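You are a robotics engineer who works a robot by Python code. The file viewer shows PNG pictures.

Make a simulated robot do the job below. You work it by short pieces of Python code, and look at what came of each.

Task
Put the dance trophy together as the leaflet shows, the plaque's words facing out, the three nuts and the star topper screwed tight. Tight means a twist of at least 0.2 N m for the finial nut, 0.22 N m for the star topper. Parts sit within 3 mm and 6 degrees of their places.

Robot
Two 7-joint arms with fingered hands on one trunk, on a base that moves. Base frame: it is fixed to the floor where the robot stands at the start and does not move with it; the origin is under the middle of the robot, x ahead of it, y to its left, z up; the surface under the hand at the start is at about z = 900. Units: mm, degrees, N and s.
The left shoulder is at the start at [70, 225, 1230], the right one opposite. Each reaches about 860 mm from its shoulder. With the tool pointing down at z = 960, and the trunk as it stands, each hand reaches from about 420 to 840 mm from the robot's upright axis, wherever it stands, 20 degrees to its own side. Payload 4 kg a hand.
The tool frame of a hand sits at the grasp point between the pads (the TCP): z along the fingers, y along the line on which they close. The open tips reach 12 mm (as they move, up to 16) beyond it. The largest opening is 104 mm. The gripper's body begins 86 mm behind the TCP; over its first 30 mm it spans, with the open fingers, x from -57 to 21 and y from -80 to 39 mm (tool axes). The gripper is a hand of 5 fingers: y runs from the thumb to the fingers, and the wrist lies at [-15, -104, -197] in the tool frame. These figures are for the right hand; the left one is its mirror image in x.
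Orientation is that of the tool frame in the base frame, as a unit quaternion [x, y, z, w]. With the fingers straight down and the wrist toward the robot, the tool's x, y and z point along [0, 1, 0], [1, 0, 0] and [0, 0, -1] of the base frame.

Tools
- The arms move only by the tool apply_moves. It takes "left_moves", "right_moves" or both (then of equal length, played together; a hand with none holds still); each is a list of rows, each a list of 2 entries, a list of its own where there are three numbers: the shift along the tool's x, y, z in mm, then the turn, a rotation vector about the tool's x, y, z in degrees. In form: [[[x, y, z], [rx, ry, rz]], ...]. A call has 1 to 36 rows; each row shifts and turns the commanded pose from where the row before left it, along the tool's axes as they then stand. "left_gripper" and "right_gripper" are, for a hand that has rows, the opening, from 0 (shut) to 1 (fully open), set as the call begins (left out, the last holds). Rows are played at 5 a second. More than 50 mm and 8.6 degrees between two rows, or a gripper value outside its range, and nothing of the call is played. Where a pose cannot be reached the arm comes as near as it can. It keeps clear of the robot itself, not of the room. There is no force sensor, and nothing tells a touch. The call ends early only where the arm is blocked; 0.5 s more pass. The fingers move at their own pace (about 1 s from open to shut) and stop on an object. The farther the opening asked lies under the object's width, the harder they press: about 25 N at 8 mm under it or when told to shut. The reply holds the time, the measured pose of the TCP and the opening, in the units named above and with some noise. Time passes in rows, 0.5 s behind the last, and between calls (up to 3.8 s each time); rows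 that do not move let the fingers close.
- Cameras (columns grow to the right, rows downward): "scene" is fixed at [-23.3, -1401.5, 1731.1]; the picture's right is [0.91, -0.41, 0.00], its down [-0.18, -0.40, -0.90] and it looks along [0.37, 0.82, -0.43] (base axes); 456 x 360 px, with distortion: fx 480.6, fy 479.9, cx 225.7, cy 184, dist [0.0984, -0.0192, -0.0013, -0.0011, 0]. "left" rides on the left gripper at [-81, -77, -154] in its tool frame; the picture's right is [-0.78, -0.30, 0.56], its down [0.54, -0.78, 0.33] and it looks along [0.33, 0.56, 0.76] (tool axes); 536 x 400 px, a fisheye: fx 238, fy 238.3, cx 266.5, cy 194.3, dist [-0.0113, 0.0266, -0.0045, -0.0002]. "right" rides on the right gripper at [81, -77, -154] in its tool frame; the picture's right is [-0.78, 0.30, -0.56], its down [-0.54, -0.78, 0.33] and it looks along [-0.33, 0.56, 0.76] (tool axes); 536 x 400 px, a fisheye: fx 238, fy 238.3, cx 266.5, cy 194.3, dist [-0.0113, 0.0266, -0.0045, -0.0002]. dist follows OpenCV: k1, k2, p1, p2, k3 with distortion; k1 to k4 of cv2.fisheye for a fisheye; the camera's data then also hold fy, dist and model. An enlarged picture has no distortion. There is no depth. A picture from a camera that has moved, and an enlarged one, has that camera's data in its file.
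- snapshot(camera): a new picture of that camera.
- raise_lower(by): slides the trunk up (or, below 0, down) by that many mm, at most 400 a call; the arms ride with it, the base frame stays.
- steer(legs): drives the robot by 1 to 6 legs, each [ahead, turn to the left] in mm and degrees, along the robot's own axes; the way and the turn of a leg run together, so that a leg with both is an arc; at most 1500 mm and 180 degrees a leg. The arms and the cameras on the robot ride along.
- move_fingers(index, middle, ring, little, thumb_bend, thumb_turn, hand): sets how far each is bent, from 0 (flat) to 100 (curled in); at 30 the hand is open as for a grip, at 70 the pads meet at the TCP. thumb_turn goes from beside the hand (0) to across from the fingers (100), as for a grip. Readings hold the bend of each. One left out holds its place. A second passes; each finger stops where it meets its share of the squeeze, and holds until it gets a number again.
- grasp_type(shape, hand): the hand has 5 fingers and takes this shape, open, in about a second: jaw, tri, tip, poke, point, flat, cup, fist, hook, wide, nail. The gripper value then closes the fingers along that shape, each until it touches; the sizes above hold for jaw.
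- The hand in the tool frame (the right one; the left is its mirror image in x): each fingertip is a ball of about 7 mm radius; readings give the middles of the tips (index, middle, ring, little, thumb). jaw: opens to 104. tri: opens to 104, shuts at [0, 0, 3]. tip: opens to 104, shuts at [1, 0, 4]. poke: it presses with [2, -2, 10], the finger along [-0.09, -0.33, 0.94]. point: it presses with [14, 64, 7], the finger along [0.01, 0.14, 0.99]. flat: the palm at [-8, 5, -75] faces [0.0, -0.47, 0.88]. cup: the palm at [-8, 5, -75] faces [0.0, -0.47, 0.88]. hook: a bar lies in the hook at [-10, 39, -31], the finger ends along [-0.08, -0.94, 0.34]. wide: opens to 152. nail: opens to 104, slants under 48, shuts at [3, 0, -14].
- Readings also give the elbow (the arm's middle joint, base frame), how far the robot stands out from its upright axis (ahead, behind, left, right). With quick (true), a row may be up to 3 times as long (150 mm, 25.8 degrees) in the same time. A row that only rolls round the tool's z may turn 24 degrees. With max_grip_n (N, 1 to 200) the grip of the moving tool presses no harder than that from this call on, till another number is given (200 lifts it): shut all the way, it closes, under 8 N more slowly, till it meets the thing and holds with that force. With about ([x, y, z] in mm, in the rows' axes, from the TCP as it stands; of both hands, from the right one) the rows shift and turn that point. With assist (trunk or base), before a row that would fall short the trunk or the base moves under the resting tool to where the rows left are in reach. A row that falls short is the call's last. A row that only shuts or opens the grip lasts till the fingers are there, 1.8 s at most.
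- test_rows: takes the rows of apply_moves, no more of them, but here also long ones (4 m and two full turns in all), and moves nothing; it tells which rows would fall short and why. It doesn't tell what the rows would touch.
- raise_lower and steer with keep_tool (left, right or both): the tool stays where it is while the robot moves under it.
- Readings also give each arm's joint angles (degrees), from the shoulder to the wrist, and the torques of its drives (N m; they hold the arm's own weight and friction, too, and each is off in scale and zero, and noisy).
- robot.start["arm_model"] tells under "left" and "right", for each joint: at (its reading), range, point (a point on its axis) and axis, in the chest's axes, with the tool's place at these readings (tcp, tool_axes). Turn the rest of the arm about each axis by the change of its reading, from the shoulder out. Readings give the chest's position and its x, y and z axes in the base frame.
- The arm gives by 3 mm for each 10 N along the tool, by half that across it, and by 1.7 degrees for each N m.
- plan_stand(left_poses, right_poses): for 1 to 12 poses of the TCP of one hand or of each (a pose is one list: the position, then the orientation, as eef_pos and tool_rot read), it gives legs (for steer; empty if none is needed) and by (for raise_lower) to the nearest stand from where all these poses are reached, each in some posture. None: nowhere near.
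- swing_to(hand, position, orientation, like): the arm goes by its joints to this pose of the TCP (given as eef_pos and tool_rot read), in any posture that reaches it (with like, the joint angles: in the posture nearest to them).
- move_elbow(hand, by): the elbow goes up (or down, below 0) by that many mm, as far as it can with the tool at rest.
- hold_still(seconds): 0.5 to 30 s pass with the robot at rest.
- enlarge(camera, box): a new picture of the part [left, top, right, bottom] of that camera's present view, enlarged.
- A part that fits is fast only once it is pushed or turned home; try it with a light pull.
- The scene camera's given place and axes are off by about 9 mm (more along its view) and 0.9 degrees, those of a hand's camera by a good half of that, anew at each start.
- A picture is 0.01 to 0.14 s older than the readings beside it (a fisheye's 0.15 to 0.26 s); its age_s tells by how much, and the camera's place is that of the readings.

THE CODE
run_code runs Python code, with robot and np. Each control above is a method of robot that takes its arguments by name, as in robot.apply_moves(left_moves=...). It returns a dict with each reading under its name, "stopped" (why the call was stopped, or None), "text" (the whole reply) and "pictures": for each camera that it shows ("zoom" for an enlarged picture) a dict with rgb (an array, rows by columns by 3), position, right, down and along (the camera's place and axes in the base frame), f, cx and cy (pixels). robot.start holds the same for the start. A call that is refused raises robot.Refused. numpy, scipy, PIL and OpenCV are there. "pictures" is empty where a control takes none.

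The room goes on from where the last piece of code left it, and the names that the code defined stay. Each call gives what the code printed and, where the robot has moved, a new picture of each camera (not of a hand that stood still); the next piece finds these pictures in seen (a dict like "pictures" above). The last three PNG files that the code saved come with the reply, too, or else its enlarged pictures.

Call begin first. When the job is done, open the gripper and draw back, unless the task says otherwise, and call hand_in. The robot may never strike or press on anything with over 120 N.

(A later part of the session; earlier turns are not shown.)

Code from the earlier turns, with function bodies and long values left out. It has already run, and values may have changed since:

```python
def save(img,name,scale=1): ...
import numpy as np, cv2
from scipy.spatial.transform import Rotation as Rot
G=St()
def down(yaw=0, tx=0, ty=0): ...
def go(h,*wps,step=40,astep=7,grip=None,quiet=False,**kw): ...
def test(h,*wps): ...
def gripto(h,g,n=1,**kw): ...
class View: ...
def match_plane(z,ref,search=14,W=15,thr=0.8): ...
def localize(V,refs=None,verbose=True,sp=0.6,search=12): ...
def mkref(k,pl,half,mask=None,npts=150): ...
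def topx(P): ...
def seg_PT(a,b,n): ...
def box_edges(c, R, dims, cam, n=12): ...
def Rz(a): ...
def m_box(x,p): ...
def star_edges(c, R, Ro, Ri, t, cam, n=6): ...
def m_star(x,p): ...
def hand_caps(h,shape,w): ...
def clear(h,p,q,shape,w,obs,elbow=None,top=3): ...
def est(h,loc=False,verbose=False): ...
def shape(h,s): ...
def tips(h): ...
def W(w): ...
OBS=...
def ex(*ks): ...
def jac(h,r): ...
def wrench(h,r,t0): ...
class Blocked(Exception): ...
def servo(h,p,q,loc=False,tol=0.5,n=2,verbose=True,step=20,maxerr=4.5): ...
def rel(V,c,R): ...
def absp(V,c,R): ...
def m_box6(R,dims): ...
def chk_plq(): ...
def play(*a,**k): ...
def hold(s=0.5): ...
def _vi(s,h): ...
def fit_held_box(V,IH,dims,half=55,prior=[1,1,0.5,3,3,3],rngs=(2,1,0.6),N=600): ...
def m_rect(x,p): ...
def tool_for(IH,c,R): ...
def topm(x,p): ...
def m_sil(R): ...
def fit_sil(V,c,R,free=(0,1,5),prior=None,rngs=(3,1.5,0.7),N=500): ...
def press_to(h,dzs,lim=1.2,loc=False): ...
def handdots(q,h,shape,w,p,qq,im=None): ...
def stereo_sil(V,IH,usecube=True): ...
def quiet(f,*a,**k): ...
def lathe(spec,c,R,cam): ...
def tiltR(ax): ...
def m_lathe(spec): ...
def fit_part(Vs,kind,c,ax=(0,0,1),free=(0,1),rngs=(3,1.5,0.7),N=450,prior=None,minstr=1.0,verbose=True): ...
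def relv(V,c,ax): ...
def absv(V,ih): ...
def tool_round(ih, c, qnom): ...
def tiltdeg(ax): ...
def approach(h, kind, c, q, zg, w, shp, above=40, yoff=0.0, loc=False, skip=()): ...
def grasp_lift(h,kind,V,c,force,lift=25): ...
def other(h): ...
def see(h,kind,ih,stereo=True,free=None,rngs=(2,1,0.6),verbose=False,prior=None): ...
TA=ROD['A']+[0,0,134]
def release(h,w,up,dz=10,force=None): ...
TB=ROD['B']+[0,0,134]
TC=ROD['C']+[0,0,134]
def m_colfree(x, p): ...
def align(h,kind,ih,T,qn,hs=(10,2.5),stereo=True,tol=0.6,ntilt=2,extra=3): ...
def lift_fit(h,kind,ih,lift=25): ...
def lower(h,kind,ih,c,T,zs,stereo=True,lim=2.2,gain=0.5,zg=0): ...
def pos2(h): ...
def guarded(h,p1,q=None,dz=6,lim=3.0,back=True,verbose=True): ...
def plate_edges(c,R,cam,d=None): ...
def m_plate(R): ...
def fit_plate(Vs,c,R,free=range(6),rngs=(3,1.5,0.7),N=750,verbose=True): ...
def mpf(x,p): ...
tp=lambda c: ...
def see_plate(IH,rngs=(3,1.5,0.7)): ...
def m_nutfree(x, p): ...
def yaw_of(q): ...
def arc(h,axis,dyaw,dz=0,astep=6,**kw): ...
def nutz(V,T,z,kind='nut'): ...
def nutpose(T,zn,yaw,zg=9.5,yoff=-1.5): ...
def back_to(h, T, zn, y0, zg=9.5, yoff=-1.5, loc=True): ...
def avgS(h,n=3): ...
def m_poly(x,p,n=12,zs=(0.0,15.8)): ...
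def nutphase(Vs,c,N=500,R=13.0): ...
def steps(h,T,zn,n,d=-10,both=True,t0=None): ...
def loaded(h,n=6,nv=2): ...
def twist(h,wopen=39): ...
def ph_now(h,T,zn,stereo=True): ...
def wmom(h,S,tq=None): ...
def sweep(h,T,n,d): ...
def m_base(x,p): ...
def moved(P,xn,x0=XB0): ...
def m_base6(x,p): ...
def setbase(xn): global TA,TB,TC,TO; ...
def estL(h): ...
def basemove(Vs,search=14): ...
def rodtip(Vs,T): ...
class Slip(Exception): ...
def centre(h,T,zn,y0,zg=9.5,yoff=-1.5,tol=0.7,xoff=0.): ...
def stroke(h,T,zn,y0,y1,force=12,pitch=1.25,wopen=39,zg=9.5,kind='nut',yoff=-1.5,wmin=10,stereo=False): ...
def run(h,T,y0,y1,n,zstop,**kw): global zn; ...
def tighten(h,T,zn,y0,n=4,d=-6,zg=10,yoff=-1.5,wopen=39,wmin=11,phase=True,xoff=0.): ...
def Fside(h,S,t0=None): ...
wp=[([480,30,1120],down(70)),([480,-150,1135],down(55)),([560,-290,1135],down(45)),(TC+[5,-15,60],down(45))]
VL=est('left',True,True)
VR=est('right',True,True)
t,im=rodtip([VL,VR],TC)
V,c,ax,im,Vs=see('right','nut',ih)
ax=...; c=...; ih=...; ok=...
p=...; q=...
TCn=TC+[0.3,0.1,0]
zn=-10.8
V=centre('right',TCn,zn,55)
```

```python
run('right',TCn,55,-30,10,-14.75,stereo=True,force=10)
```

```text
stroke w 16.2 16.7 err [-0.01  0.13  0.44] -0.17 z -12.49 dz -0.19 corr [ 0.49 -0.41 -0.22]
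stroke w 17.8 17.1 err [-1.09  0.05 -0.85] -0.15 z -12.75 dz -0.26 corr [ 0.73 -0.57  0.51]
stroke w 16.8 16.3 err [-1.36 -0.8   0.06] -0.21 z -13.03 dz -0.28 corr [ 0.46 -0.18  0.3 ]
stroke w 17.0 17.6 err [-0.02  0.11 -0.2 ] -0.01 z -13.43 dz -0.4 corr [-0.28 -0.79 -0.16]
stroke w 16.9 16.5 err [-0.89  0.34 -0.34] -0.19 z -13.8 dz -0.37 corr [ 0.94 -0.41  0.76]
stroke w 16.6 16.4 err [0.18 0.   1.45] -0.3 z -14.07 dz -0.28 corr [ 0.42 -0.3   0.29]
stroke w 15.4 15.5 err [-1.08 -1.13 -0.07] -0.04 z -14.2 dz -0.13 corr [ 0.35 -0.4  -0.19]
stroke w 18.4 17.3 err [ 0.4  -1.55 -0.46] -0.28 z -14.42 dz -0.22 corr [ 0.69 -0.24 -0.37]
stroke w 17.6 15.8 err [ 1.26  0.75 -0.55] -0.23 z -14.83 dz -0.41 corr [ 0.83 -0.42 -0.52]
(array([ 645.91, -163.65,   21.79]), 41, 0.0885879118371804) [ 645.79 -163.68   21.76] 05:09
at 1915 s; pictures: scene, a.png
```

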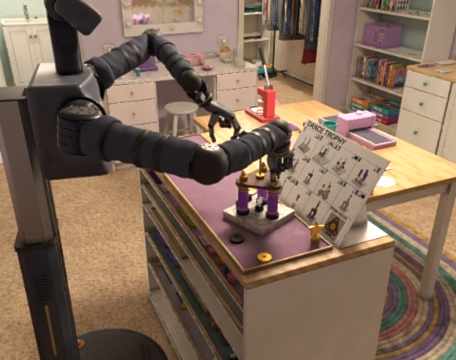

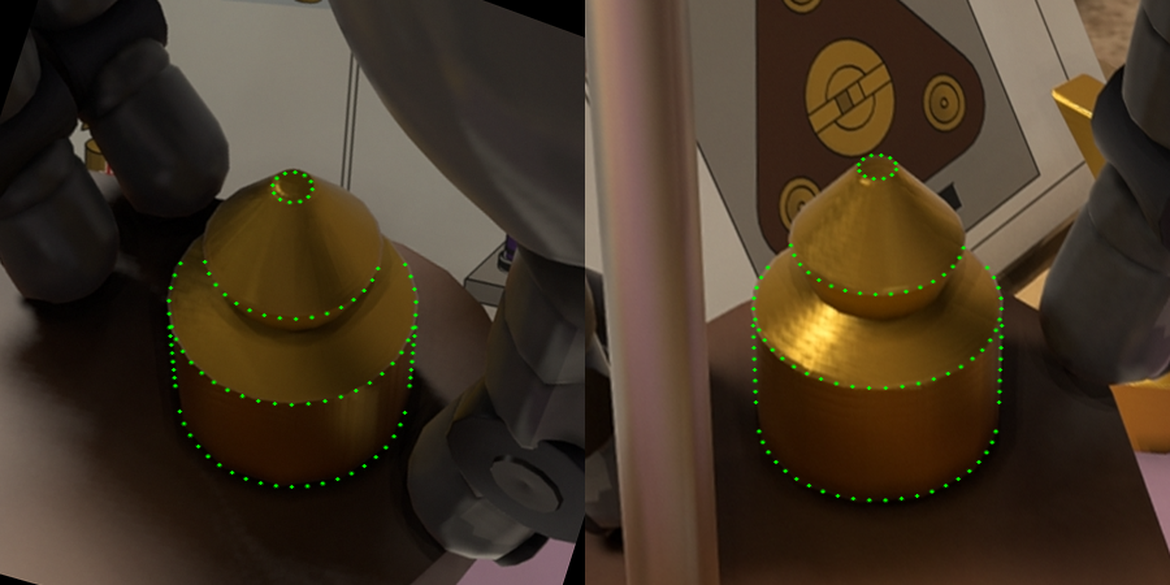

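```python
src='''
def wavg(h,n):
    o=[wmom(h,G.S)]
    for i in range(n-1): hold(0.5); o.append(wmom(h,G.S))
    return np.mean([a[0] for a in o]),np.mean([a[1] for a in o],0)
def probe(h,T,zn,y0,n,d,force,zg=10,yoff=-1.5,xoff=0.,wopen=39,wmin=11,fmax=7.5,mstop=9,navg=2,phase=True,both=True):
    m0,M0=wavg(h,4); gripto(h,0,5,max_grip_n=force); L=[]; why='end'
    for i in range(n+1):
        if i: arc(h,T[:2],d)
        m,M=wavg(h,1); w=G.S[h+'_gripper_width']; F=np.array([(M-M0)[1],-(M-M0)[0]])/0.2
        if not(w<wmin or np.abs(F[0])>fmax): m,M=wavg(h,navg); F=np.array([(M-M0)[1],-(M-M0)[0]])/0.2
        tp=np.array(G.S[h+'_fingertips'])[[0,1,4],0]
        L.append([i*d,m-m0,*F,w,*tp])
        if w<wmin-4.5: print(np.array(L)); raise Slip(w)
        if w<wmin: why='narrow'; break
        if abs(F[0])>fmax: why='side force'; break
        if m-m0>mstop: why='twist'; break
    gripto(h,W(wopen),3); m1,M1=wavg(h,3)
    V=centre(h,T,zn,y0,zg,yoff,xoff=xoff,tol=0.5); o=None; Vs=[V]+([est(other(h),True)] if both else [])
    if phase: o,_=nutphase(Vs,T+[0,0,zn])
    print(' turn twist Fx Fy w | tips x'); print(np.array(L)); print(why,'m0 %.2f m1 %.2f'%(m0,m1),'phase',o,'nut in tool',V.q.inv().apply(T+[0,0,zn]-V.p),'base',basemove([V])[0])
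    return np.hstack([V.look(T+[0,0,zn+12],20,400)['rgb'] for V in Vs])
'''
open('/workdir/screw.py','a').write(src); exec(src)
zn=-15.0; V=centre('right',TCn,zn,55,10,tol=0.5); print(nutphase([V,est('left',True)],TCn+[0,0,zn])[0])
im=probe('right',TCn,zn,55,8,-10,10,mstop=0.2); save(im,'a.png',1.5)
print(nutz([est('right',True),est('left',True)],TCn,zn)[0])
```

```text
[(2.1, 0.18), (3.2, 0.16)]
 turn twist Fx Fy w | tips x
[[  0.    -0.02  -0.81  -0.27  16.5    9.8   -9.4   -0.4 ]
 [-10.     0.05  -2.89   1.04  17.     9.8   -9.3   -0.1 ]
 [-20.     0.03  -0.55   0.5   16.1    9.8   -9.3   -0.1 ]
 [-30.     0.04  -0.32   1.61  16.     9.8   -9.3   -0.1 ]
 [-40.    -0.01   0.29   2.67  15.3    8.8   -9.3   -0.1 ]
 [-50.    -0.02   0.02   0.79  15.3    8.8   -9.    -0.1 ]
 [-60.     0.05  -0.44   1.51  15.3    8.8   -8.1   -0.1 ]
 [-70.     0.06  -0.53   2.58  15.2    8.8   -8.1   -0.1 ]
 [-80.     0.09  -0.24  -0.12  15.7    8.6   -8.1    0.1 ]]
end m0 0.04 m1 0.05 phase [(17.1, 0.18), (16.0, 0.12)] nut in tool [-0.01 -1.39 13.01] base [ 645.92 -163.62   21.82]
-15.139053988400747
at 1939 s; pictures: scene, a.png
```

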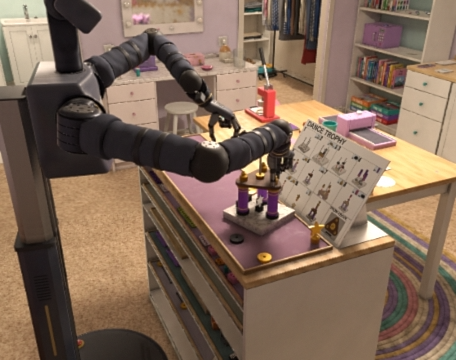

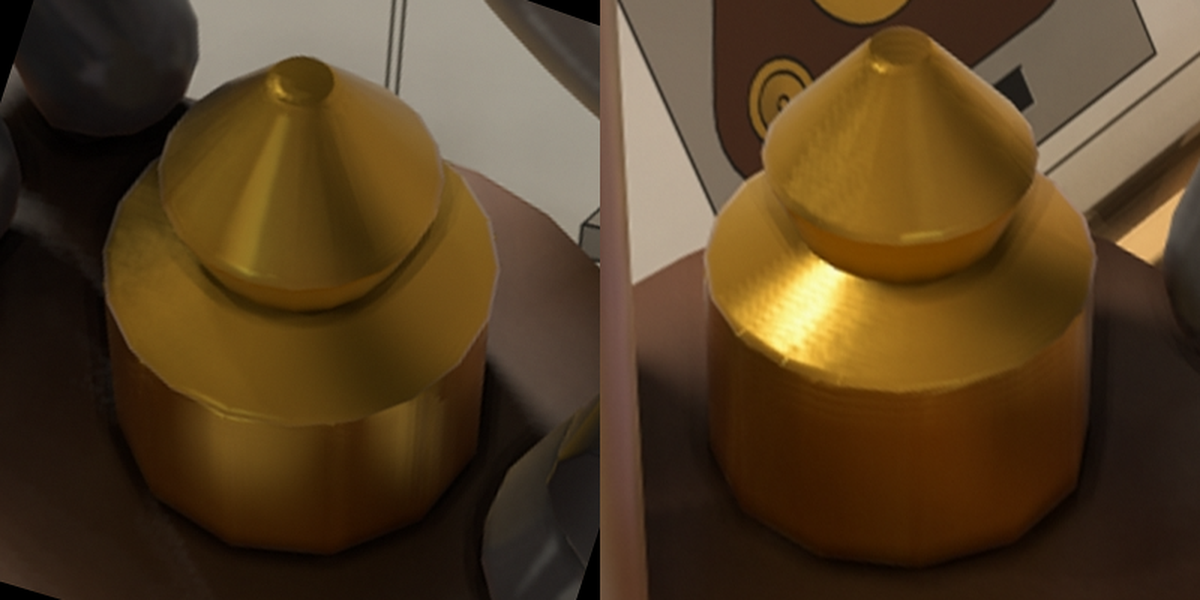

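```python
zn=-15.25
im=probe('right',TCn,zn,55,10,-8,14,mstop=0.22,navg=3); save(im,'a.png',1.5)
print(nutz([est('right',True),est('left',True)],TCn,zn)[0])
```

```text
turn twist Fx Fy w | tips x
[[  0.    -0.02  -0.61  -0.23  12.1   10.1   -8.6    0.2 ]
 [ -8.     0.07  -0.57   0.06  12.    10.1   -8.6    0.2 ]
 [-16.     0.03  -0.89   0.16  12.     8.6   -9.    -0.1 ]
 [-24.     0.04  -0.68   0.31  12.8    9.    -8.2    0.2 ]
 [-32.     0.04  -0.98   1.98  12.9    9.4   -9.2    0.  ]
 [-40.     0.06  -1.65   2.52  12.5    8.1   -9.5    0.  ]
 [-48.     0.    -1.22   1.27  12.5    8.1   -7.7   -0.4 ]
 [-56.     0.14  -2.62   1.98  12.1    8.1   -7.7   -0.3 ]
 [-64.     0.12  -2.7    2.05  11.4    8.1   -9.1   -0.3 ]
 [-72.     0.18  -2.85   1.34  11.4    8.1   -9.    -0.3 ]
 [-80.     0.15  -2.88   1.93  12.1    8.    -7.8   -0.3 ]]
end m0 0.02 m1 0.12 phase [(29.3, 0.16), (1.2, 0.08)] nut in tool [ 0.62 -1.34 13.52] base [ 645.91 -163.68   21.79]
-15.262128506836007
at 1970 s; pictures: scene, a.png
```

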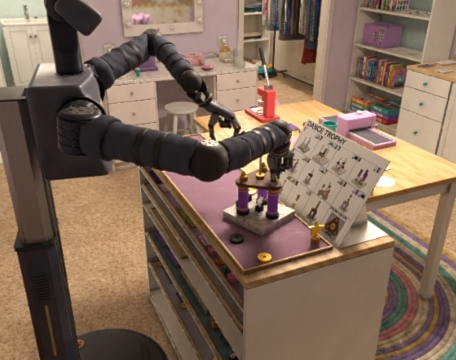

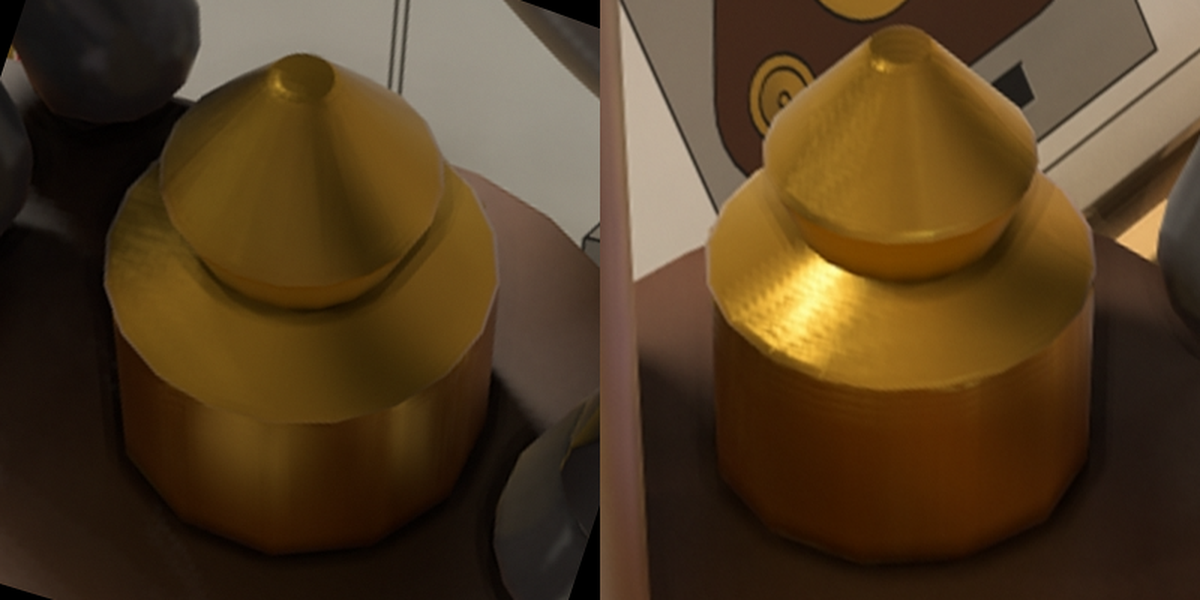

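```python
zn=-15.3; ims=[]
for k in range(2):
    ims.append(probe('right',TCn,zn,55,5,-5,200,navg=4,wmin=10))
save(np.vstack(ims),'a.png')
```

```text
turn twist Fx Fy w | tips x
[[  0.    -0.09   1.11   1.37  13.2    9.7   -8.2   -0.2 ]
 [ -5.    -0.05   1.76   1.56  12.1    8.    -7.8   -1.1 ]
 [-10.     0.13   1.55   1.06  11.5    7.   -10.5   -1.1 ]
 [-15.     0.14   1.87   1.06  11.4    7.5   -9.6    0.6 ]
 [-20.     0.17   1.23   2.05  11.3    7.5   -9.6   -0.2 ]
 [-25.     0.14   1.14   2.65  11.4    8.    -9.6   -0.2 ]]
end m0 0.08 m1 0.11 phase [(8.7, 0.16), (8.7, 0.13)] nut in tool [ 0.33 -1.54 12.97] base [ 645.93 -163.65   21.77]
 turn twist Fx Fy w | tips x
[[  0.    -0.    -1.87   1.14  12.2    8.2   -8.4    0.1 ]
 [ -5.     0.01  -3.11   1.42  12.     9.2  -11.5   -0.9 ]
 [-10.     0.1   -2.02   3.63  12.4   10.1  -12.3   -1.8 ]
 [-15.     0.03   1.93   0.6   10.9    6.9   -9.2   -0.4 ]
 [-20.     0.1    4.69  -0.26  11.4    7.    -7.8   -0.5 ]
 [-25.     0.2    4.15  -0.22  10.6    7.    -7.3   -1.4 ]]
end m0 0.07 m1 0.09 phase [(7.1, 0.16), (6.5, 0.14)] nut in tool [ 0.41 -1.25 13.32] base [ 645.89 -163.65   21.82]
at 2014 s; pictures: scene, a.png
```

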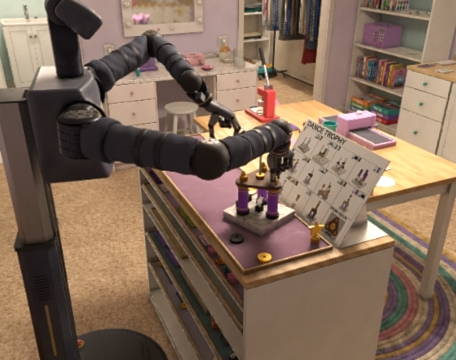

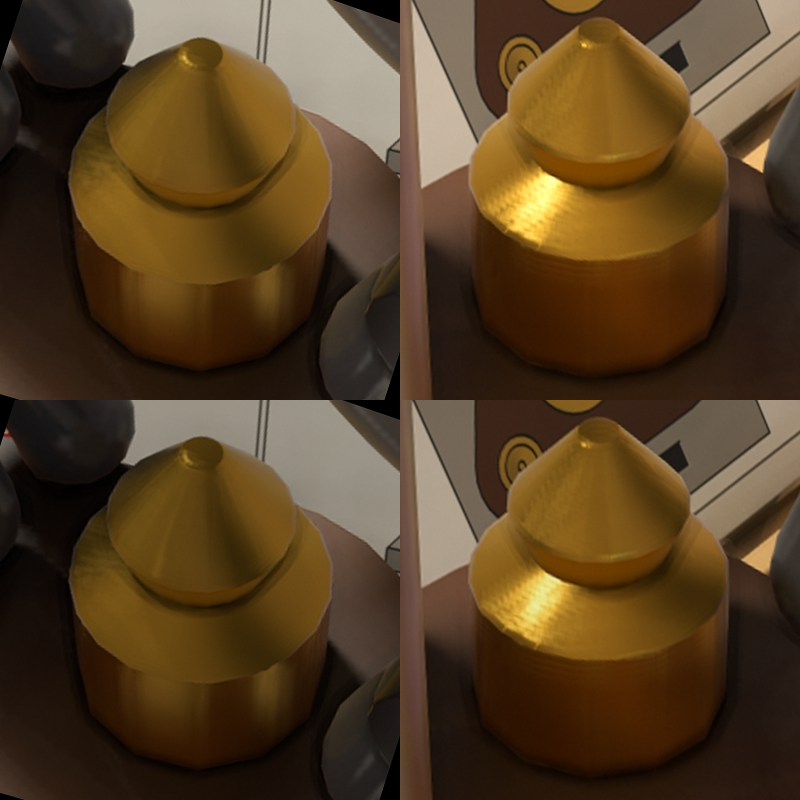

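```python
V=centre('right',TCn,zn,35,10,tol=0.5)
im=probe('right',TCn,zn,45,5,-6,200,navg=3,wmin=9.5)
im2=probe('right',TCn,zn,45,5,-6,200,navg=3,wmin=9.5)
save(np.vstack([im,im2]),'a.png')
```

```text
turn twist Fx Fy w | tips x
[[  0.     0.01   0.08   1.2   15.5    9.5   -8.7    0.2 ]
 [ -6.     0.05   1.14   1.8   13.9    8.3   -7.6   -1.  ]
 [-12.     0.07   1.02   1.68  12.7    8.3   -9.2   -1.1 ]
 [-18.     0.12   1.15   2.98  13.     8.3   -9.2   -1.1 ]
 [-24.     0.17   1.86   2.71  12.9    8.7  -11.2   -1.1 ]
 [-30.     0.2    1.93   1.57  13.     8.7  -11.2   -1.1 ]]
end m0 0.09 m1 0.06 phase [(16.9, 0.21), (19.3, 0.13)] nut in tool [ 0.23 -1.   13.36] base [ 645.9  -163.61   21.8 ]
 turn twist Fx Fy w | tips x
[[  0.    -0.    -1.42  -1.29  15.5    8.2   -9.6    0.2 ]
 [ -6.     0.     0.95  -0.49  14.7    9.   -10.4    0.9 ]
 [-12.    -0.05   3.52   0.04  13.7    8.7  -10.4   -1.3 ]
 [-18.     0.15   2.21   0.07  12.6    6.2   -9.2   -2.1 ]
 [-24.     0.04   7.82  -0.3   13.     9.8   -8.8    0.8 ]]
side force m0 0.05 m1 0.01 phase [(6.7, 0.19), (3.7, 0.07)] nut in tool [-0.43 -1.66 12.85] base [ 645.86 -163.64   21.84]
at 2056 s; pictures: scene, right, a.png
```

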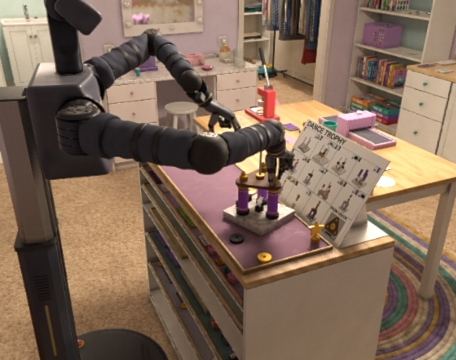

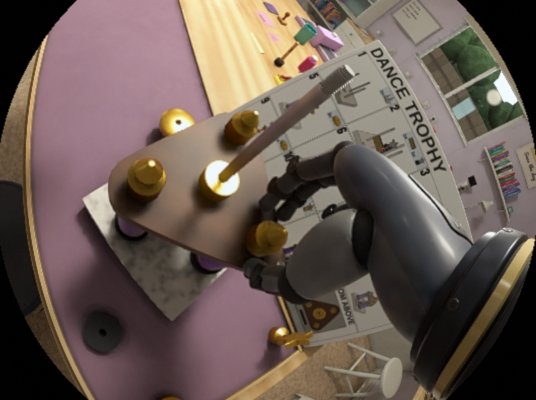

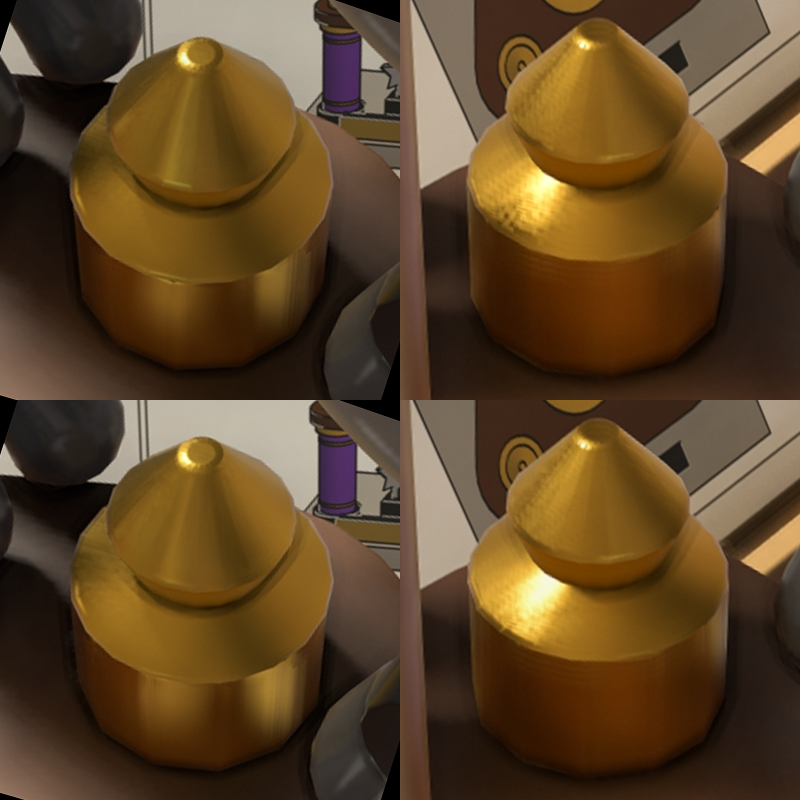

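```python
ims=[]
for k in range(4):
    ims.append(probe('right',TCn,zn,45,2,-14,200,navg=2,wmin=9.5))
save(np.hstack([np.vstack(ims[:2]),np.vstack(ims[2:])]),'a.png')
print(nutz([est('right',True),est('left',True)],TCn,zn)[0])
```

```text
turn twist Fx Fy w | tips x
[[  0.     0.04  -0.67   1.57  18.4    9.3   -9.1   -0.7 ]
 [-14.     0.13  -2.23   1.56  17.2    9.7   -9.4   -3.1 ]
 [-28.     0.24  -1.46   2.64  16.     9.7   -9.4   -2.2 ]]
end m0 0.04 m1 0.03 phase [(19.7, 0.2), (20.5, 0.14)] nut in tool [-0.15 -1.85 13.92] base [ 645.82 -163.58   21.83]
 turn twist Fx Fy w | tips x
[[  0.    -0.11  -1.07  -0.07  13.1   11.3   -8.9    0.1 ]
 [-14.     0.06  -4.96  -0.45  12.8    7.2  -10.    -2.6 ]
 [-28.     0.13  -5.55  -1.1   13.2    7.2  -10.8   -2.3 ]]
end m0 0.09 m1 0.05 phase [(6.0, 0.18), (4.2, 0.1)] nut in tool [-0.07 -2.28 13.7 ] base [ 645.86 -163.65   21.81]
 turn twist Fx Fy w | tips x
[[  0.    -0.04   0.44  -1.26  13.6    9.2   -9.2   -1.3 ]
 [-14.     0.17  -2.67  -2.76  12.     7.2  -10.2   -5.3 ]
 [-28.     0.32  -2.98  -2.28  11.4    3.4  -10.2   -3.2 ]]
end m0 0.04 m1 0.02 phase [(18.2, 0.18), (17.9, 0.11)] nut in tool [ 0.14 -2.48 12.9 ] base [ 645.84 -163.59   21.83]
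 turn twist Fx Fy w | tips x
[[  0.     0.07  -0.91   3.41  17.     9.5   -9.    -0.4 ]
 [-14.     0.06  -2.88   4.78  15.7    9.1  -11.3   -3.8 ]
 [-28.     0.16   0.22   3.    14.5    8.8   -9.9   -3.8 ]]
end m0 0.05 m1 0.06 phase [(17.4, 0.21), (19.7, 0.1)] nut in tool [-1.14 -1.84 14.16] base [ 645.9  -163.55   21.83]
-15.49007091707972
at 2111 s; pictures: scene, a.png
```

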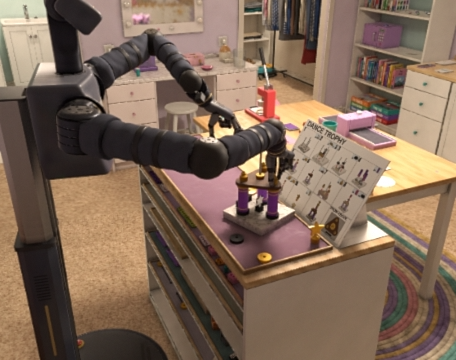

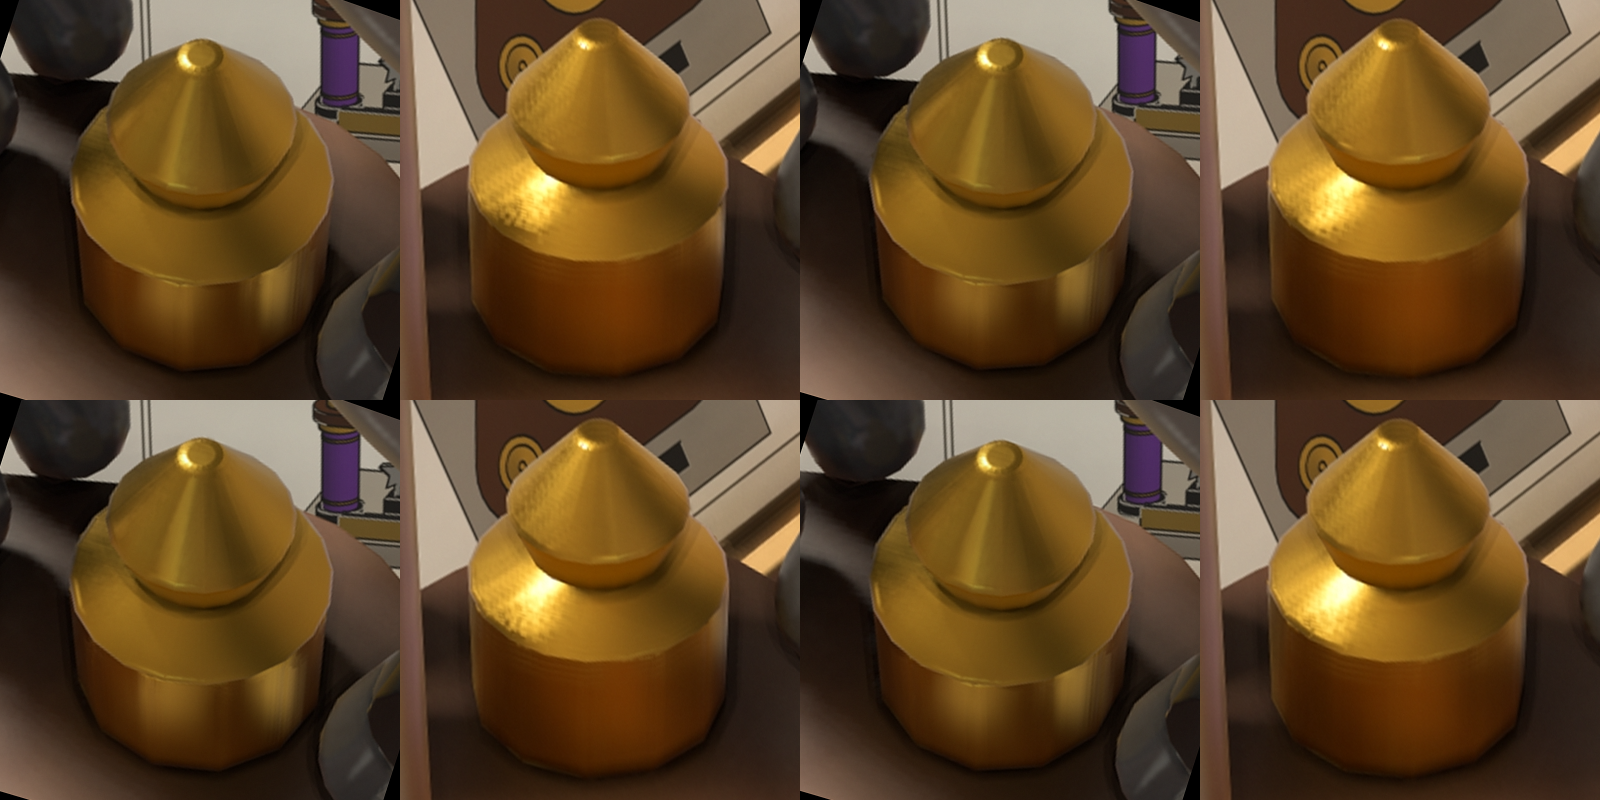

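```python
zn=-15.5; ims=[]
for k,y0 in enumerate([35,45,40]):
    centre('right',TCn,zn,y0,10,tol=0.5)
    ims.append(probe('right',TCn,zn,y0,2,-15,200,navg=4,wmin=9.5))
save(np.vstack(ims),'a.png')
print(nutz([est('right',True),est('left',True)],TCn,zn)[0])
```

```text
turn twist Fx Fy w | tips x
[[  0.    -0.01  -0.75   2.84  15.6    8.4  -11.6    0.  ]
 [-15.     0.12  -1.06   3.23  16.1    8.9   -8.5   -2.9 ]
 [-30.     0.22   5.19   2.88  14.2    4.4   -9.5    1.3 ]]
end m0 0.07 m1 0.11 phase [(15.9, 0.11), (18.7, 0.13)] nut in tool [ 0.38 -2.78 14.07] base [ 645.93 -163.48   21.91]
 turn twist Fx Fy w | tips x
[[  0.    -0.06  -0.7    1.68  17.7    8.2   -8.8    0.  ]
 [-15.     0.12  -0.53   4.47  14.9    9.4   -9.5   -1.7 ]
 [-30.     0.25   3.36   2.65  14.7    8.2   -7.4   -1.9 ]]
end m0 0.07 m1 0.10 phase [(15.9, 0.21), (18.0, 0.12)] nut in tool [-0.05 -1.23 13.61] base [ 645.93 -163.58   21.86]
 turn twist Fx Fy w | tips x
[[  0.    -0.01   0.13   2.77  16.6    8.8   -9.7    0.4 ]
 [-15.     0.05  -0.26   2.86  15.7    8.7  -10.2   -2.4 ]
 [-30.     0.27   2.75   1.98  15.     6.6   -8.3   -1.4 ]]
end m0 0.09 m1 0.08 phase [(14.1, 0.17), (15.9, 0.06)] nut in tool [-0.11 -1.85 13.21] base [ 645.93 -163.57   21.91]
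-15.321664060576722
at 2172 s; pictures: scene, right, a.png
```

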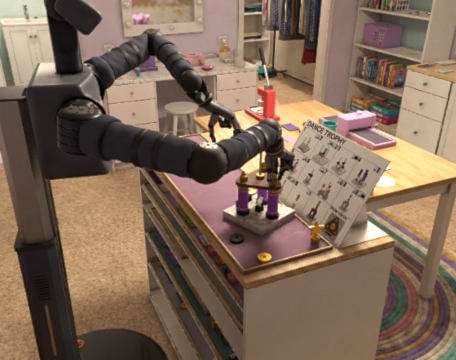

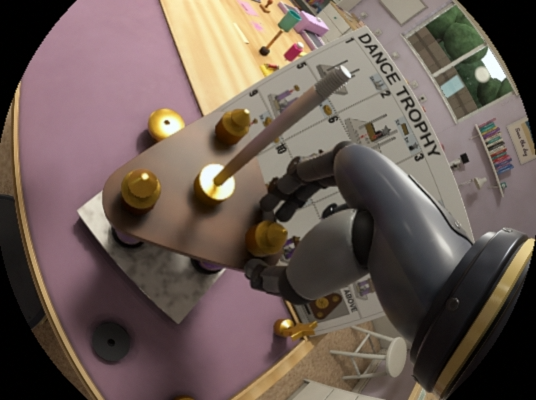

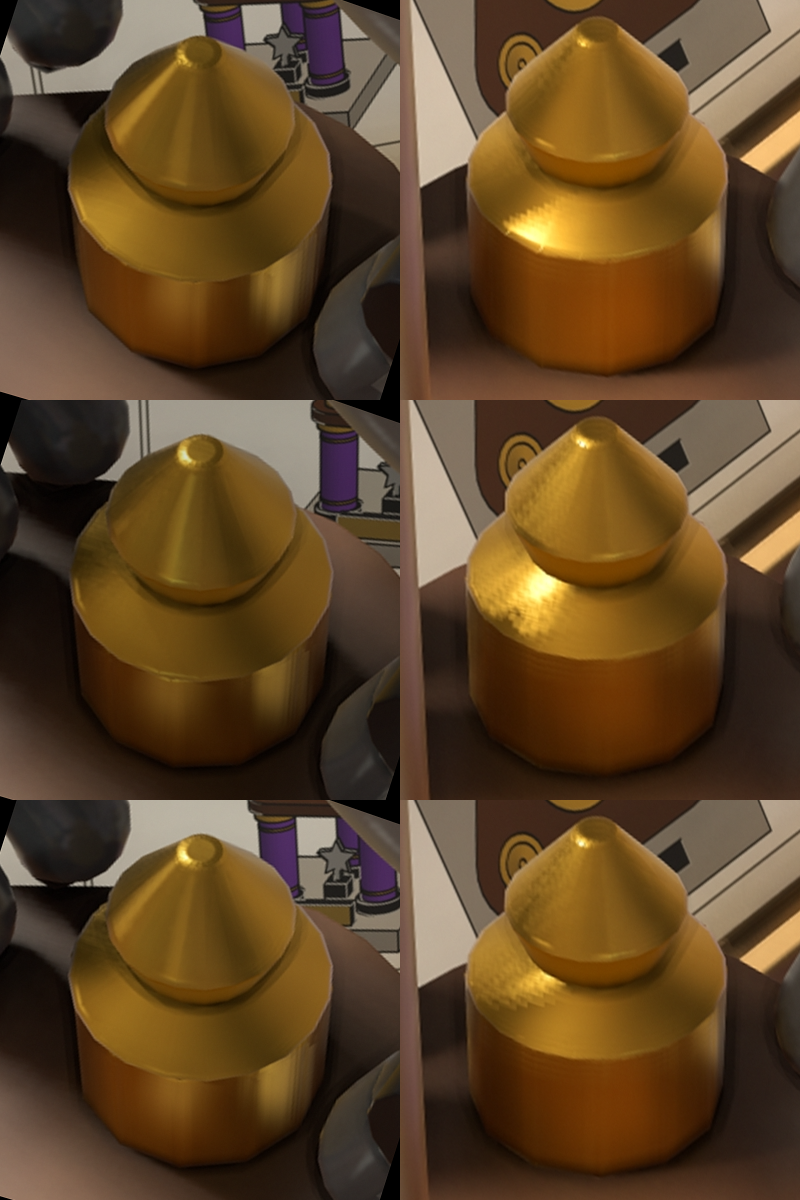

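```python
OBS['nutC']=(TC[0],TC[1],13,1087)
src='''
def pathclear(h,wps,shp,w,keys,start=None):
    p0,q0=start or G.cmd[h]; out=[]
    for wp in wps:
        p1,q1=np.asarray(wp[0],float),wp[1]; dv=(q0.inv()*q1).as_rotvec(); n=int(max(2,np.linalg.norm(p1-p0)/8,np.degrees(np.linalg.norm(dv))/5))
        out.append(min(clear(h,p0+(p1-p0)*s,q0*Rot.from_rotvec(dv*s),shp,w,{k:OBS[k] for k in keys},top=1)[0] for s in np.linspace(0,1,n+1)[1:]))
        p0,q0=p1,q1
    return out
TROPHY=['prod','pcol','pl','nutA','nutB','nutC','leaf','leaf2','leaf3']
'''
open('/workdir/screw.py','a').write(src); exec(src)
go('left',([640,230,1140],down(-15)),step=35)
p,q=G.cmd['right']
wps=[(p+[0,0,42],q),([650,-270,1115],down(20)),([540,-240,1115],down(-40)),(nutpose(TB,-15.3,-62,10)[0]+[0,0,42],down(-62))]
print(pathclear('right',wps,'tri',39,TROPHY))
print(test('right',*wps,nutpose(TB,-15.3,-62,10),nutpose(TB,-15.3,-110,10)))
for ya in (-55,-62,-70,-100,-110):
    print(ya,clear('right',*nutpose(TB,-15.3,ya,10),'tri',40,{k:OBS[k] for k in TROPHY if k not in('nutB','pl')},top=2))
```

```text
left t 2174.4 p [ 640.4  233.  1138. ] err [ 0.4  3.  -2. ] aerr [-0.16  0.02  0.21] w 48.8 J [112.6, 76.4, -110.9, 118.8, 70.6, -59.6, 43.8]
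[(3.4, 'nutC', 14), (11.8, 'nutC', 2), (26.5, 'nutC', 2), (12.5, 'nutB', 14)]
every row is in reach
right fingertips at the last pose, as now bent (base frame): [[588.0, -185.0, 1061.0], [572.0, -179.0, 1062.0], [568.0, -142.0, 1120.0], [558.0, -138.0, 1127.0], [599.0, -131.0, 1063.0]]
-55 [(9.5, 'pcol', 1), (16.2, 'prod', 0)]
-62 [(14.5, 'pcol', 1), (20.2, 'prod', 0)]
-70 [(18.9, 'pcol', 2), (24.0, 'prod', 15)]
-100 [(32.2, 'prod', 15), (34.3, 'pcol', 2)]
-110 [(30.3, 'prod', 12), (34.2, 'pcol', 14)]
at 2174 s; pictures: scene, left
```

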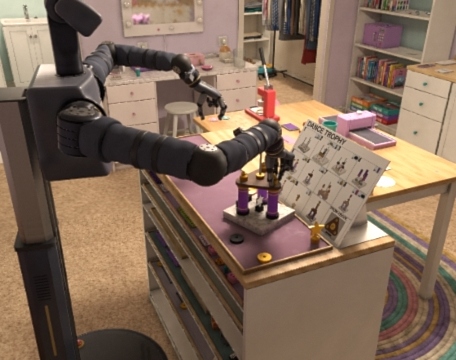

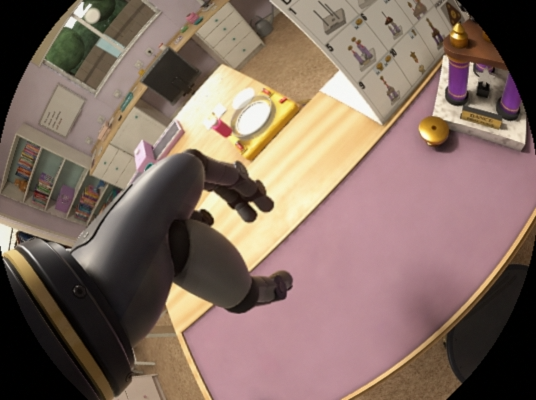

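```python
go('right',wps[0],step=12); go('right',*wps[1:],step=25)
V=servo('right',*wps[-1],loc=True,n=1,maxerr=6)
c,ax,im=fit_part([V],'nut',TB+[0,0,-15.3],free=[0,1]); print(c-TB)
zn=-15.3; p,q=nutpose(TB,zn,-62,10); guarded('right',p+[0,0,2],q,dz=8)
V=centre('right',TB,zn,-62,10,tol=0.5); print(nutphase([V],TB+[0,0,zn])[0],V.q.inv().apply(TB+[0,0,zn]-V.p),G.S['right_elbow'],G.S['right_joint angles'])
ims=[V.look(TB+[0,0,zn+12],20,400)['rgb']]
ims.append(probe('right',TB,zn,-62,2,-14,200,navg=3,wmin=9.5,both=False))
save(np.hstack(ims),'a.png')
```

```text
right t 2175.5 p [ 667.4 -212.7 1107.3] err [-0.46  1.85 -0.22] aerr [-0.07 -0.11 -0.16] w 40.5 J [86.9, 38.9, -85.4, 87.8, 87.9, -55.4, -1.2]
right t 2179.3 p [ 592.1 -156.6 1109.1] err [1.25 0.49 1.1 ] aerr [-0.08 -0.14  0.02] w 40.5 J [100.9, 14.9, -101.4, 98.1, 72.1, -105.6, 131.6]
  servo 0 [-1.87 -0.66  0.56] [ 0.03  0.12 -0.33]
  servo 1 [ 0.57  0.18 -0.22] [-0.    0.07  0.17]
fit [ 590.23 -155.47 1052.5     0.      0.  ] n 94 inl 0.68 med 0.151
[  0.08   0.29 -15.3 ]
  lag,F [(0.4, 0.3), (0.1, 0.9), (0.1, -0.3), (1.0, -0.3), (0.5, 0.3), (0.4, -0.0)]
[(3.0, 0.12)] [-0.26 -1.42 13.44] [418.4, -350.1, 1342.6] [99.6, 13.8, -107.1, 98.1, 71.2, -100.7, 135.2]
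 turn twist Fx Fy w | tips x
[[  0.    -0.02   0.52  -0.77  16.4    8.3  -10.5   -1.2 ]
 [-14.     0.11  -3.06  -0.7   13.8    6.9   -8.5   -3.8 ]
 [-28.     0.25   1.11   0.23  12.9    9.8   -8.6   -0.9 ]]
end m0 0.06 m1 0.12 phase [(20.0, 0.1)] nut in tool [ 0.12 -1.99 13.34] base [ 646.3  -163.05   21.8 ]
at 2203 s; pictures: scene, right, a.png
```

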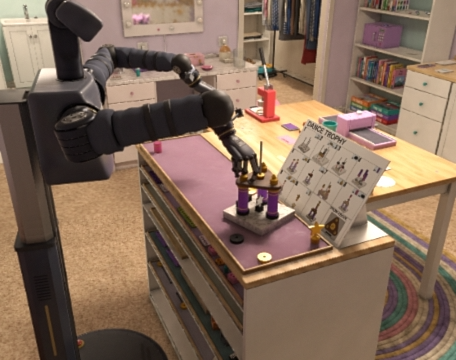

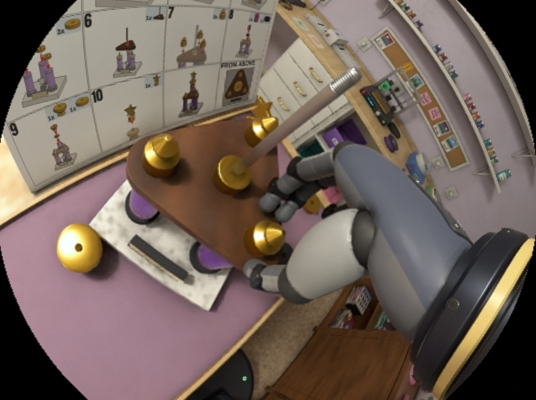

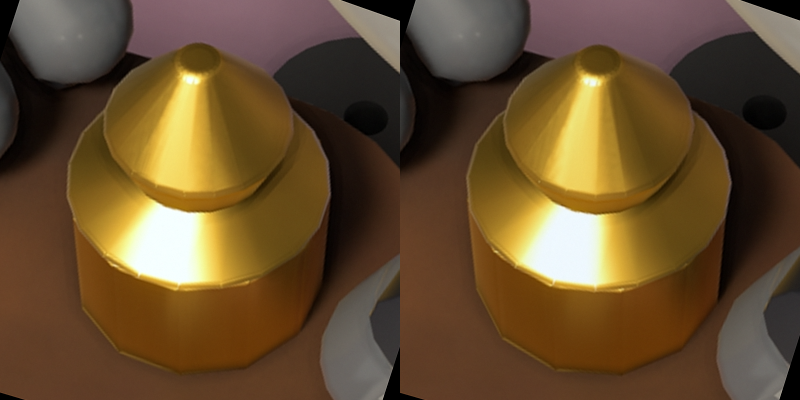

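```python
ims=[]
try:
    for k in range(4): ims.append(probe('right',TB,zn,-62,2,-14,200,navg=3,wmin=9.5,both=False))
finally: save(np.hstack(ims),'a.png')
```

```text
turn twist Fx Fy w | tips x
[[  0.    -0.01  -0.43   0.74  15.     9.    -8.6   -1.3 ]
 [-14.     0.03   0.38  -0.07  14.7   10.    -7.9   -0.5 ]
 [-28.     0.21   2.31   1.65  12.3    7.4   -8.7   -2.8 ]]
end m0 0.11 m1 0.09 phase [(19.0, 0.15)] nut in tool [-0.09 -1.41 14.2 ] base [ 646.3  -163.18   21.84]
 turn twist Fx Fy w | tips x
[[  0.     0.03  -0.75   0.34  17.2    8.8   -9.6   -0.5 ]
 [-14.     0.11   1.02   1.72  15.4    8.9  -10.4   -2.9 ]
 [-28.     0.38   2.95   2.23  14.5    6.8   -8.7   -2.4 ]]
end m0 0.07 m1 0.00 phase [(17.7, 0.15)] nut in tool [-0.23 -1.6  12.8 ] base [ 646.29 -163.15   21.81]
 turn twist Fx Fy w | tips x
[[  0.    -0.08  -2.37   7.17   9.     9.   -11.8   -1.4 ]]
narrow m0 0.08 m1 0.06 phase [(17.7, 0.18)] nut in tool [ 0.5  -2.19 12.81] base [ 646.27 -163.32   21.88]
 turn twist Fx Fy w | tips x
[[  0.     0.03   0.25  -0.66  15.2    8.7   -9.7   -0.7 ]
 [-14.     0.11   1.76   0.85  13.2    8.1   -8.5   -0.7 ]
 [-28.     0.28   3.41   0.78  12.9    7.1   -8.1   -4.  ]]
end m0 0.06 m1 0.10 phase [(17.0, 0.18)] nut in tool [-0.45 -0.92 13.67] base [ 646.31 -163.31   21.89]
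at 2259 s; pictures: scene, a.png
```

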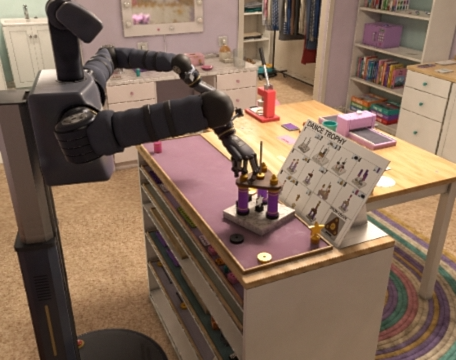

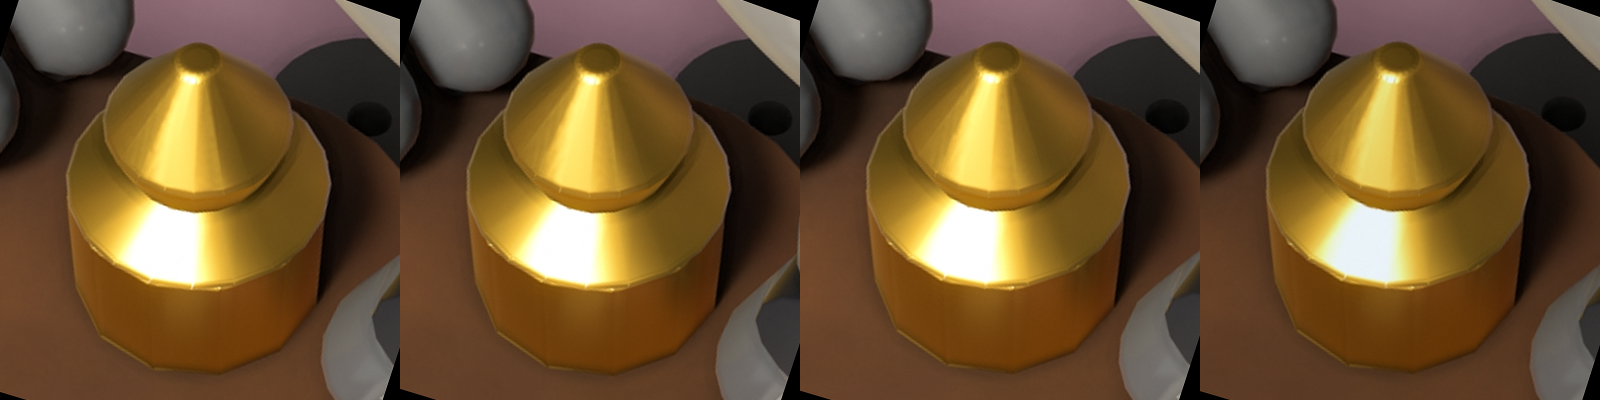

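```python
for ya in (85,90,95,100,110,120,125):
    print(ya,clear('right',*nutpose(TA,-15.3,ya,10),'tri',40,{k:OBS[k] for k in TROPHY if k not in('nutA','pl')},top=2))
p,q=G.cmd['right']
wps=[(p+[0,0,42],q),([540,-200,1125],down(-40)),([500,-160,1200],down(40)),([560,-60,1215],down(100)),(nutpose(TA,-15.3,115,10)[0]+[0,0,140],down(115)),(nutpose(TA,-15.3,115,10)[0]+[0,0,42],down(115))]
print(pathclear('right',wps,'tri',39,TROPHY))
print(test('right',*wps,nutpose(TA,-15.3,122,10),nutpose(TA,-15.3,90,10)))
```

```text
85 [(8.2, 'prod', 12), (12.9, 'pcol', 14)]
90 [(11.4, 'prod', 12), (15.0, 'pcol', 14)]
95 [(14.3, 'prod', 12), (17.4, 'pcol', 14)]
100 [(16.8, 'prod', 12), (19.8, 'pcol', 14)]
110 [(21.2, 'prod', 12), (24.8, 'pcol', 14)]
120 [(25.8, 'prod', 12), (29.8, 'pcol', 14)]
125 [(28.3, 'prod', 12), (32.2, 'pcol', 14)]
[(4.5, 'nutB', 14), (15.6, 'nutB', 14), (51.0, 'nutB', 2), (94.3, 'prod', 9), (32.9, 'prod', 14), (13.4, 'nutA', 14)]
every row is in reach
right fingertips at the last pose, as now bent (base frame): [[671.0, -93.0, 1062.0], [689.0, -93.0, 1062.0], [705.0, -126.0, 1122.0], [717.0, -127.0, 1128.0], [681.0, -147.0, 1064.0]]
at 2259 s; pictures: scene
```

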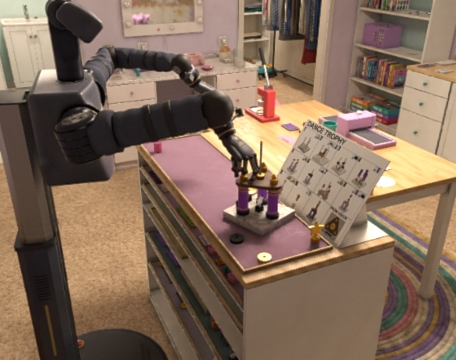

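```python
go('right',wps[0],step=12); go('right',*wps[1:5],step=25); print(G.S['right_elbow'])
guarded('right',*wps[5],dz=25)
V=servo('right',*wps[-1],loc=True,n=1,maxerr=6)
c,ax,im=fit_part([V],'nut',TA+[0,0,-15.35],free=[0,1]); print(c-TA,basemove([V]))
TAn=TA+[*(c-TA)[:2]*0.7,0]
zn=-15.35; p,q=nutpose(TAn,zn,115,10); guarded('right',p+[0,0,2],q,dz=8)
V=centre('right',TAn,zn,120,10,tol=0.5); print(nutphase([V],TAn+[0,0,zn])[0],V.q.inv().apply(TAn+[0,0,zn]-V.p),G.S['right_elbow'],G.S['right_joint angles'])
ims=[V.look(TAn+[0,0,zn+12],20,400)['rgb']]
ims.append(probe('right',TAn,zn,120,2,-14,200,navg=3,wmin=9.5,both=False))
save(np.hstack(ims),'a.png')
```

```text
right t 2260.5 p [ 590.3 -157.2 1107.3] err [-0.68 -0.76 -0.87] aerr [-0.09  0.05 -0.08] w 40.5 J [107.3, 13.4, -109.0, 98.5, 78.4, -99.0, 134.1]
right t 2267.1 p [ 676.4 -117.8 1206. ] err [-3.26  0.79 -0.  ] aerr [-0.    0.   -0.04] w 40.5 J [98.6, -1.1, -83.0, 23.6, 125.0, -104.5, -91.6]
[434.4, -264.7, 1347.7]
  lag,F [(-0.4, 1.9), (-0.0, -0.4), (0.3, -1.6), (1.0, -0.8)]
  servo 0 [-0.07  0.56 -1.59] [ 0.08 -0.01  0.04]
  servo 1 [ 0.22 -0.7  -0.27] [ 0.09 -0.02 -0.42]
fit [ 681.02 -119.5  1052.45    0.      0.  ] n 95 inl 0.64 med 0.137
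[  0.72   0.46 -15.35] (array([ 646.33, -163.47,   21.93]), 17, 0.12282423116029406)
  lag,F [(-0.1, -0.0), (-1.4, -0.3), (-1.4, 0.2), (-1.3, 0.2), (-1.6, -0.2), (-1.1, -0.3)]
[(17.2, 0.21)] [-0.68 -1.41 12.49] [438.2, -255.7, 1276.6] [87.1, -2.6, -89.6, 21.4, 124.1, -97.6, -104.7]
 turn twist Fx Fy w | tips x
[[  0.    -0.03  -0.64   0.12  16.4    8.6   -9.    -0.3 ]
 [-14.     0.05  -1.43   1.32  15.1    8.7  -10.3   -2.8 ]
 [-28.     0.25  -3.32   2.18  15.2    7.8   -9.5   -2.9 ]]
end m0 0.07 m1 0.01 phase [(6.4, 0.13)] nut in tool [-0.92 -1.12 12.49] base [ 646.31 -163.39   21.95]
at 2296 s; pictures: scene, right, a.png
```

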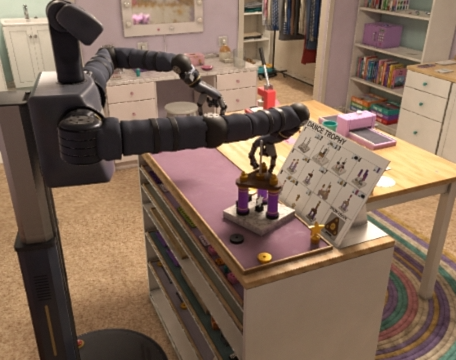

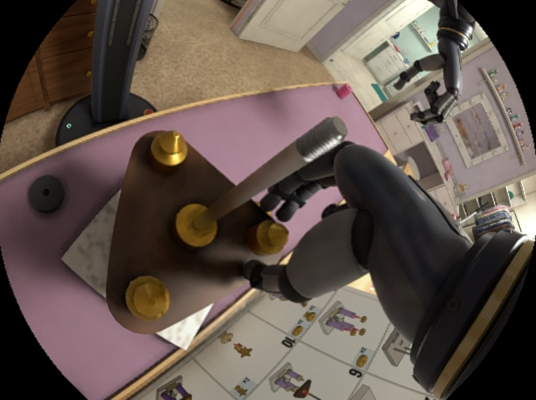

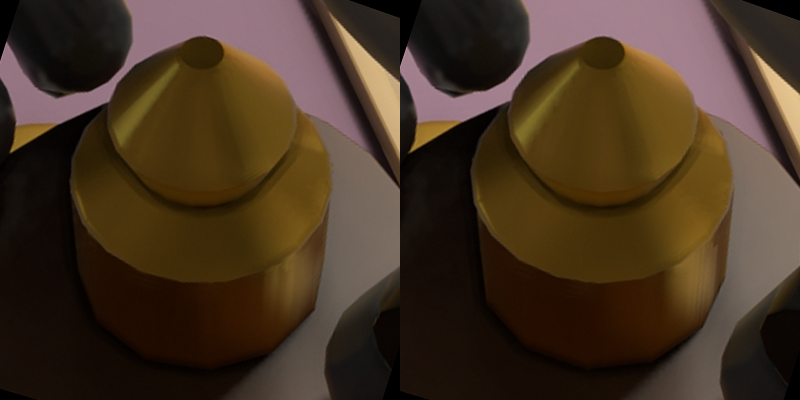

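```python
setbase([646.3,-163.4,21.92]); TAn=TA+[0.2,0.1,0]; ims=[]
try:
    for k in range(4): ims.append(probe('right',TAn,zn,120,2,-14,200,navg=3,wmin=9.5,both=False))
finally: save(np.hstack(ims),'a.png')
```

```text
turn twist Fx Fy w | tips x
[[  0.     0.06  -1.7    2.12  12.8    8.7  -10.     0.1 ]
 [-14.     0.1   -4.07   2.92  12.     8.5   -6.8   -1.3 ]
 [-28.     0.19   3.95   1.29   9.8    7.8  -10.8   -0.9 ]]
end m0 -0.01 m1 0.07 phase [(29.7, 0.15)] nut in tool [-0.24 -1.04 13.11] base [ 646.45 -163.28   21.94]
 turn twist Fx Fy w | tips x
[[  0.    -0.03   1.85   0.73  14.6   10.1   -8.4    1.  ]
 [-14.     0.06  -3.39   1.11  14.     9.6  -11.4    0.2 ]
 [-28.     0.24  -4.22   2.7   14.2    9.7  -10.9   -1.5 ]]
end m0 0.00 m1 0.00 phase [(29.1, 0.16)] nut in tool [-0.57 -1.41 14.02] base [ 646.42 -163.31   21.96]
 turn twist Fx Fy w | tips x
[[  0.    -0.    -0.95  -0.19  16.4    8.3   -9.2    0.7 ]
 [-14.     0.16  -4.05   1.99  14.6    9.3  -15.    -2.2 ]
 [-28.     0.15   2.28   1.05  14.1   10.2  -11.2   -3.3 ]]
end m0 0.00 m1 -0.01 phase [(28.9, 0.15)] nut in tool [-0.18 -1.55 13.35] base [ 646.44 -163.27   21.95]
 turn twist Fx Fy w | tips x
[[  0.     0.04   0.22  -0.11  16.1    7.8   -8.7   -0.4 ]
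 [-14.     0.08   1.18   0.04  13.5   10.4   -8.7    2.4 ]
 [-28.     0.09   6.3   -0.33  14.    11.1  -10.2    1.5 ]]
end m0 -0.01 m1 0.02 phase [(28.4, 0.15)] nut in tool [ 0.15 -1.8  13.34] base [ 645.97 -163.11   22.22]
at 2359 s; pictures: scene, a.png
```

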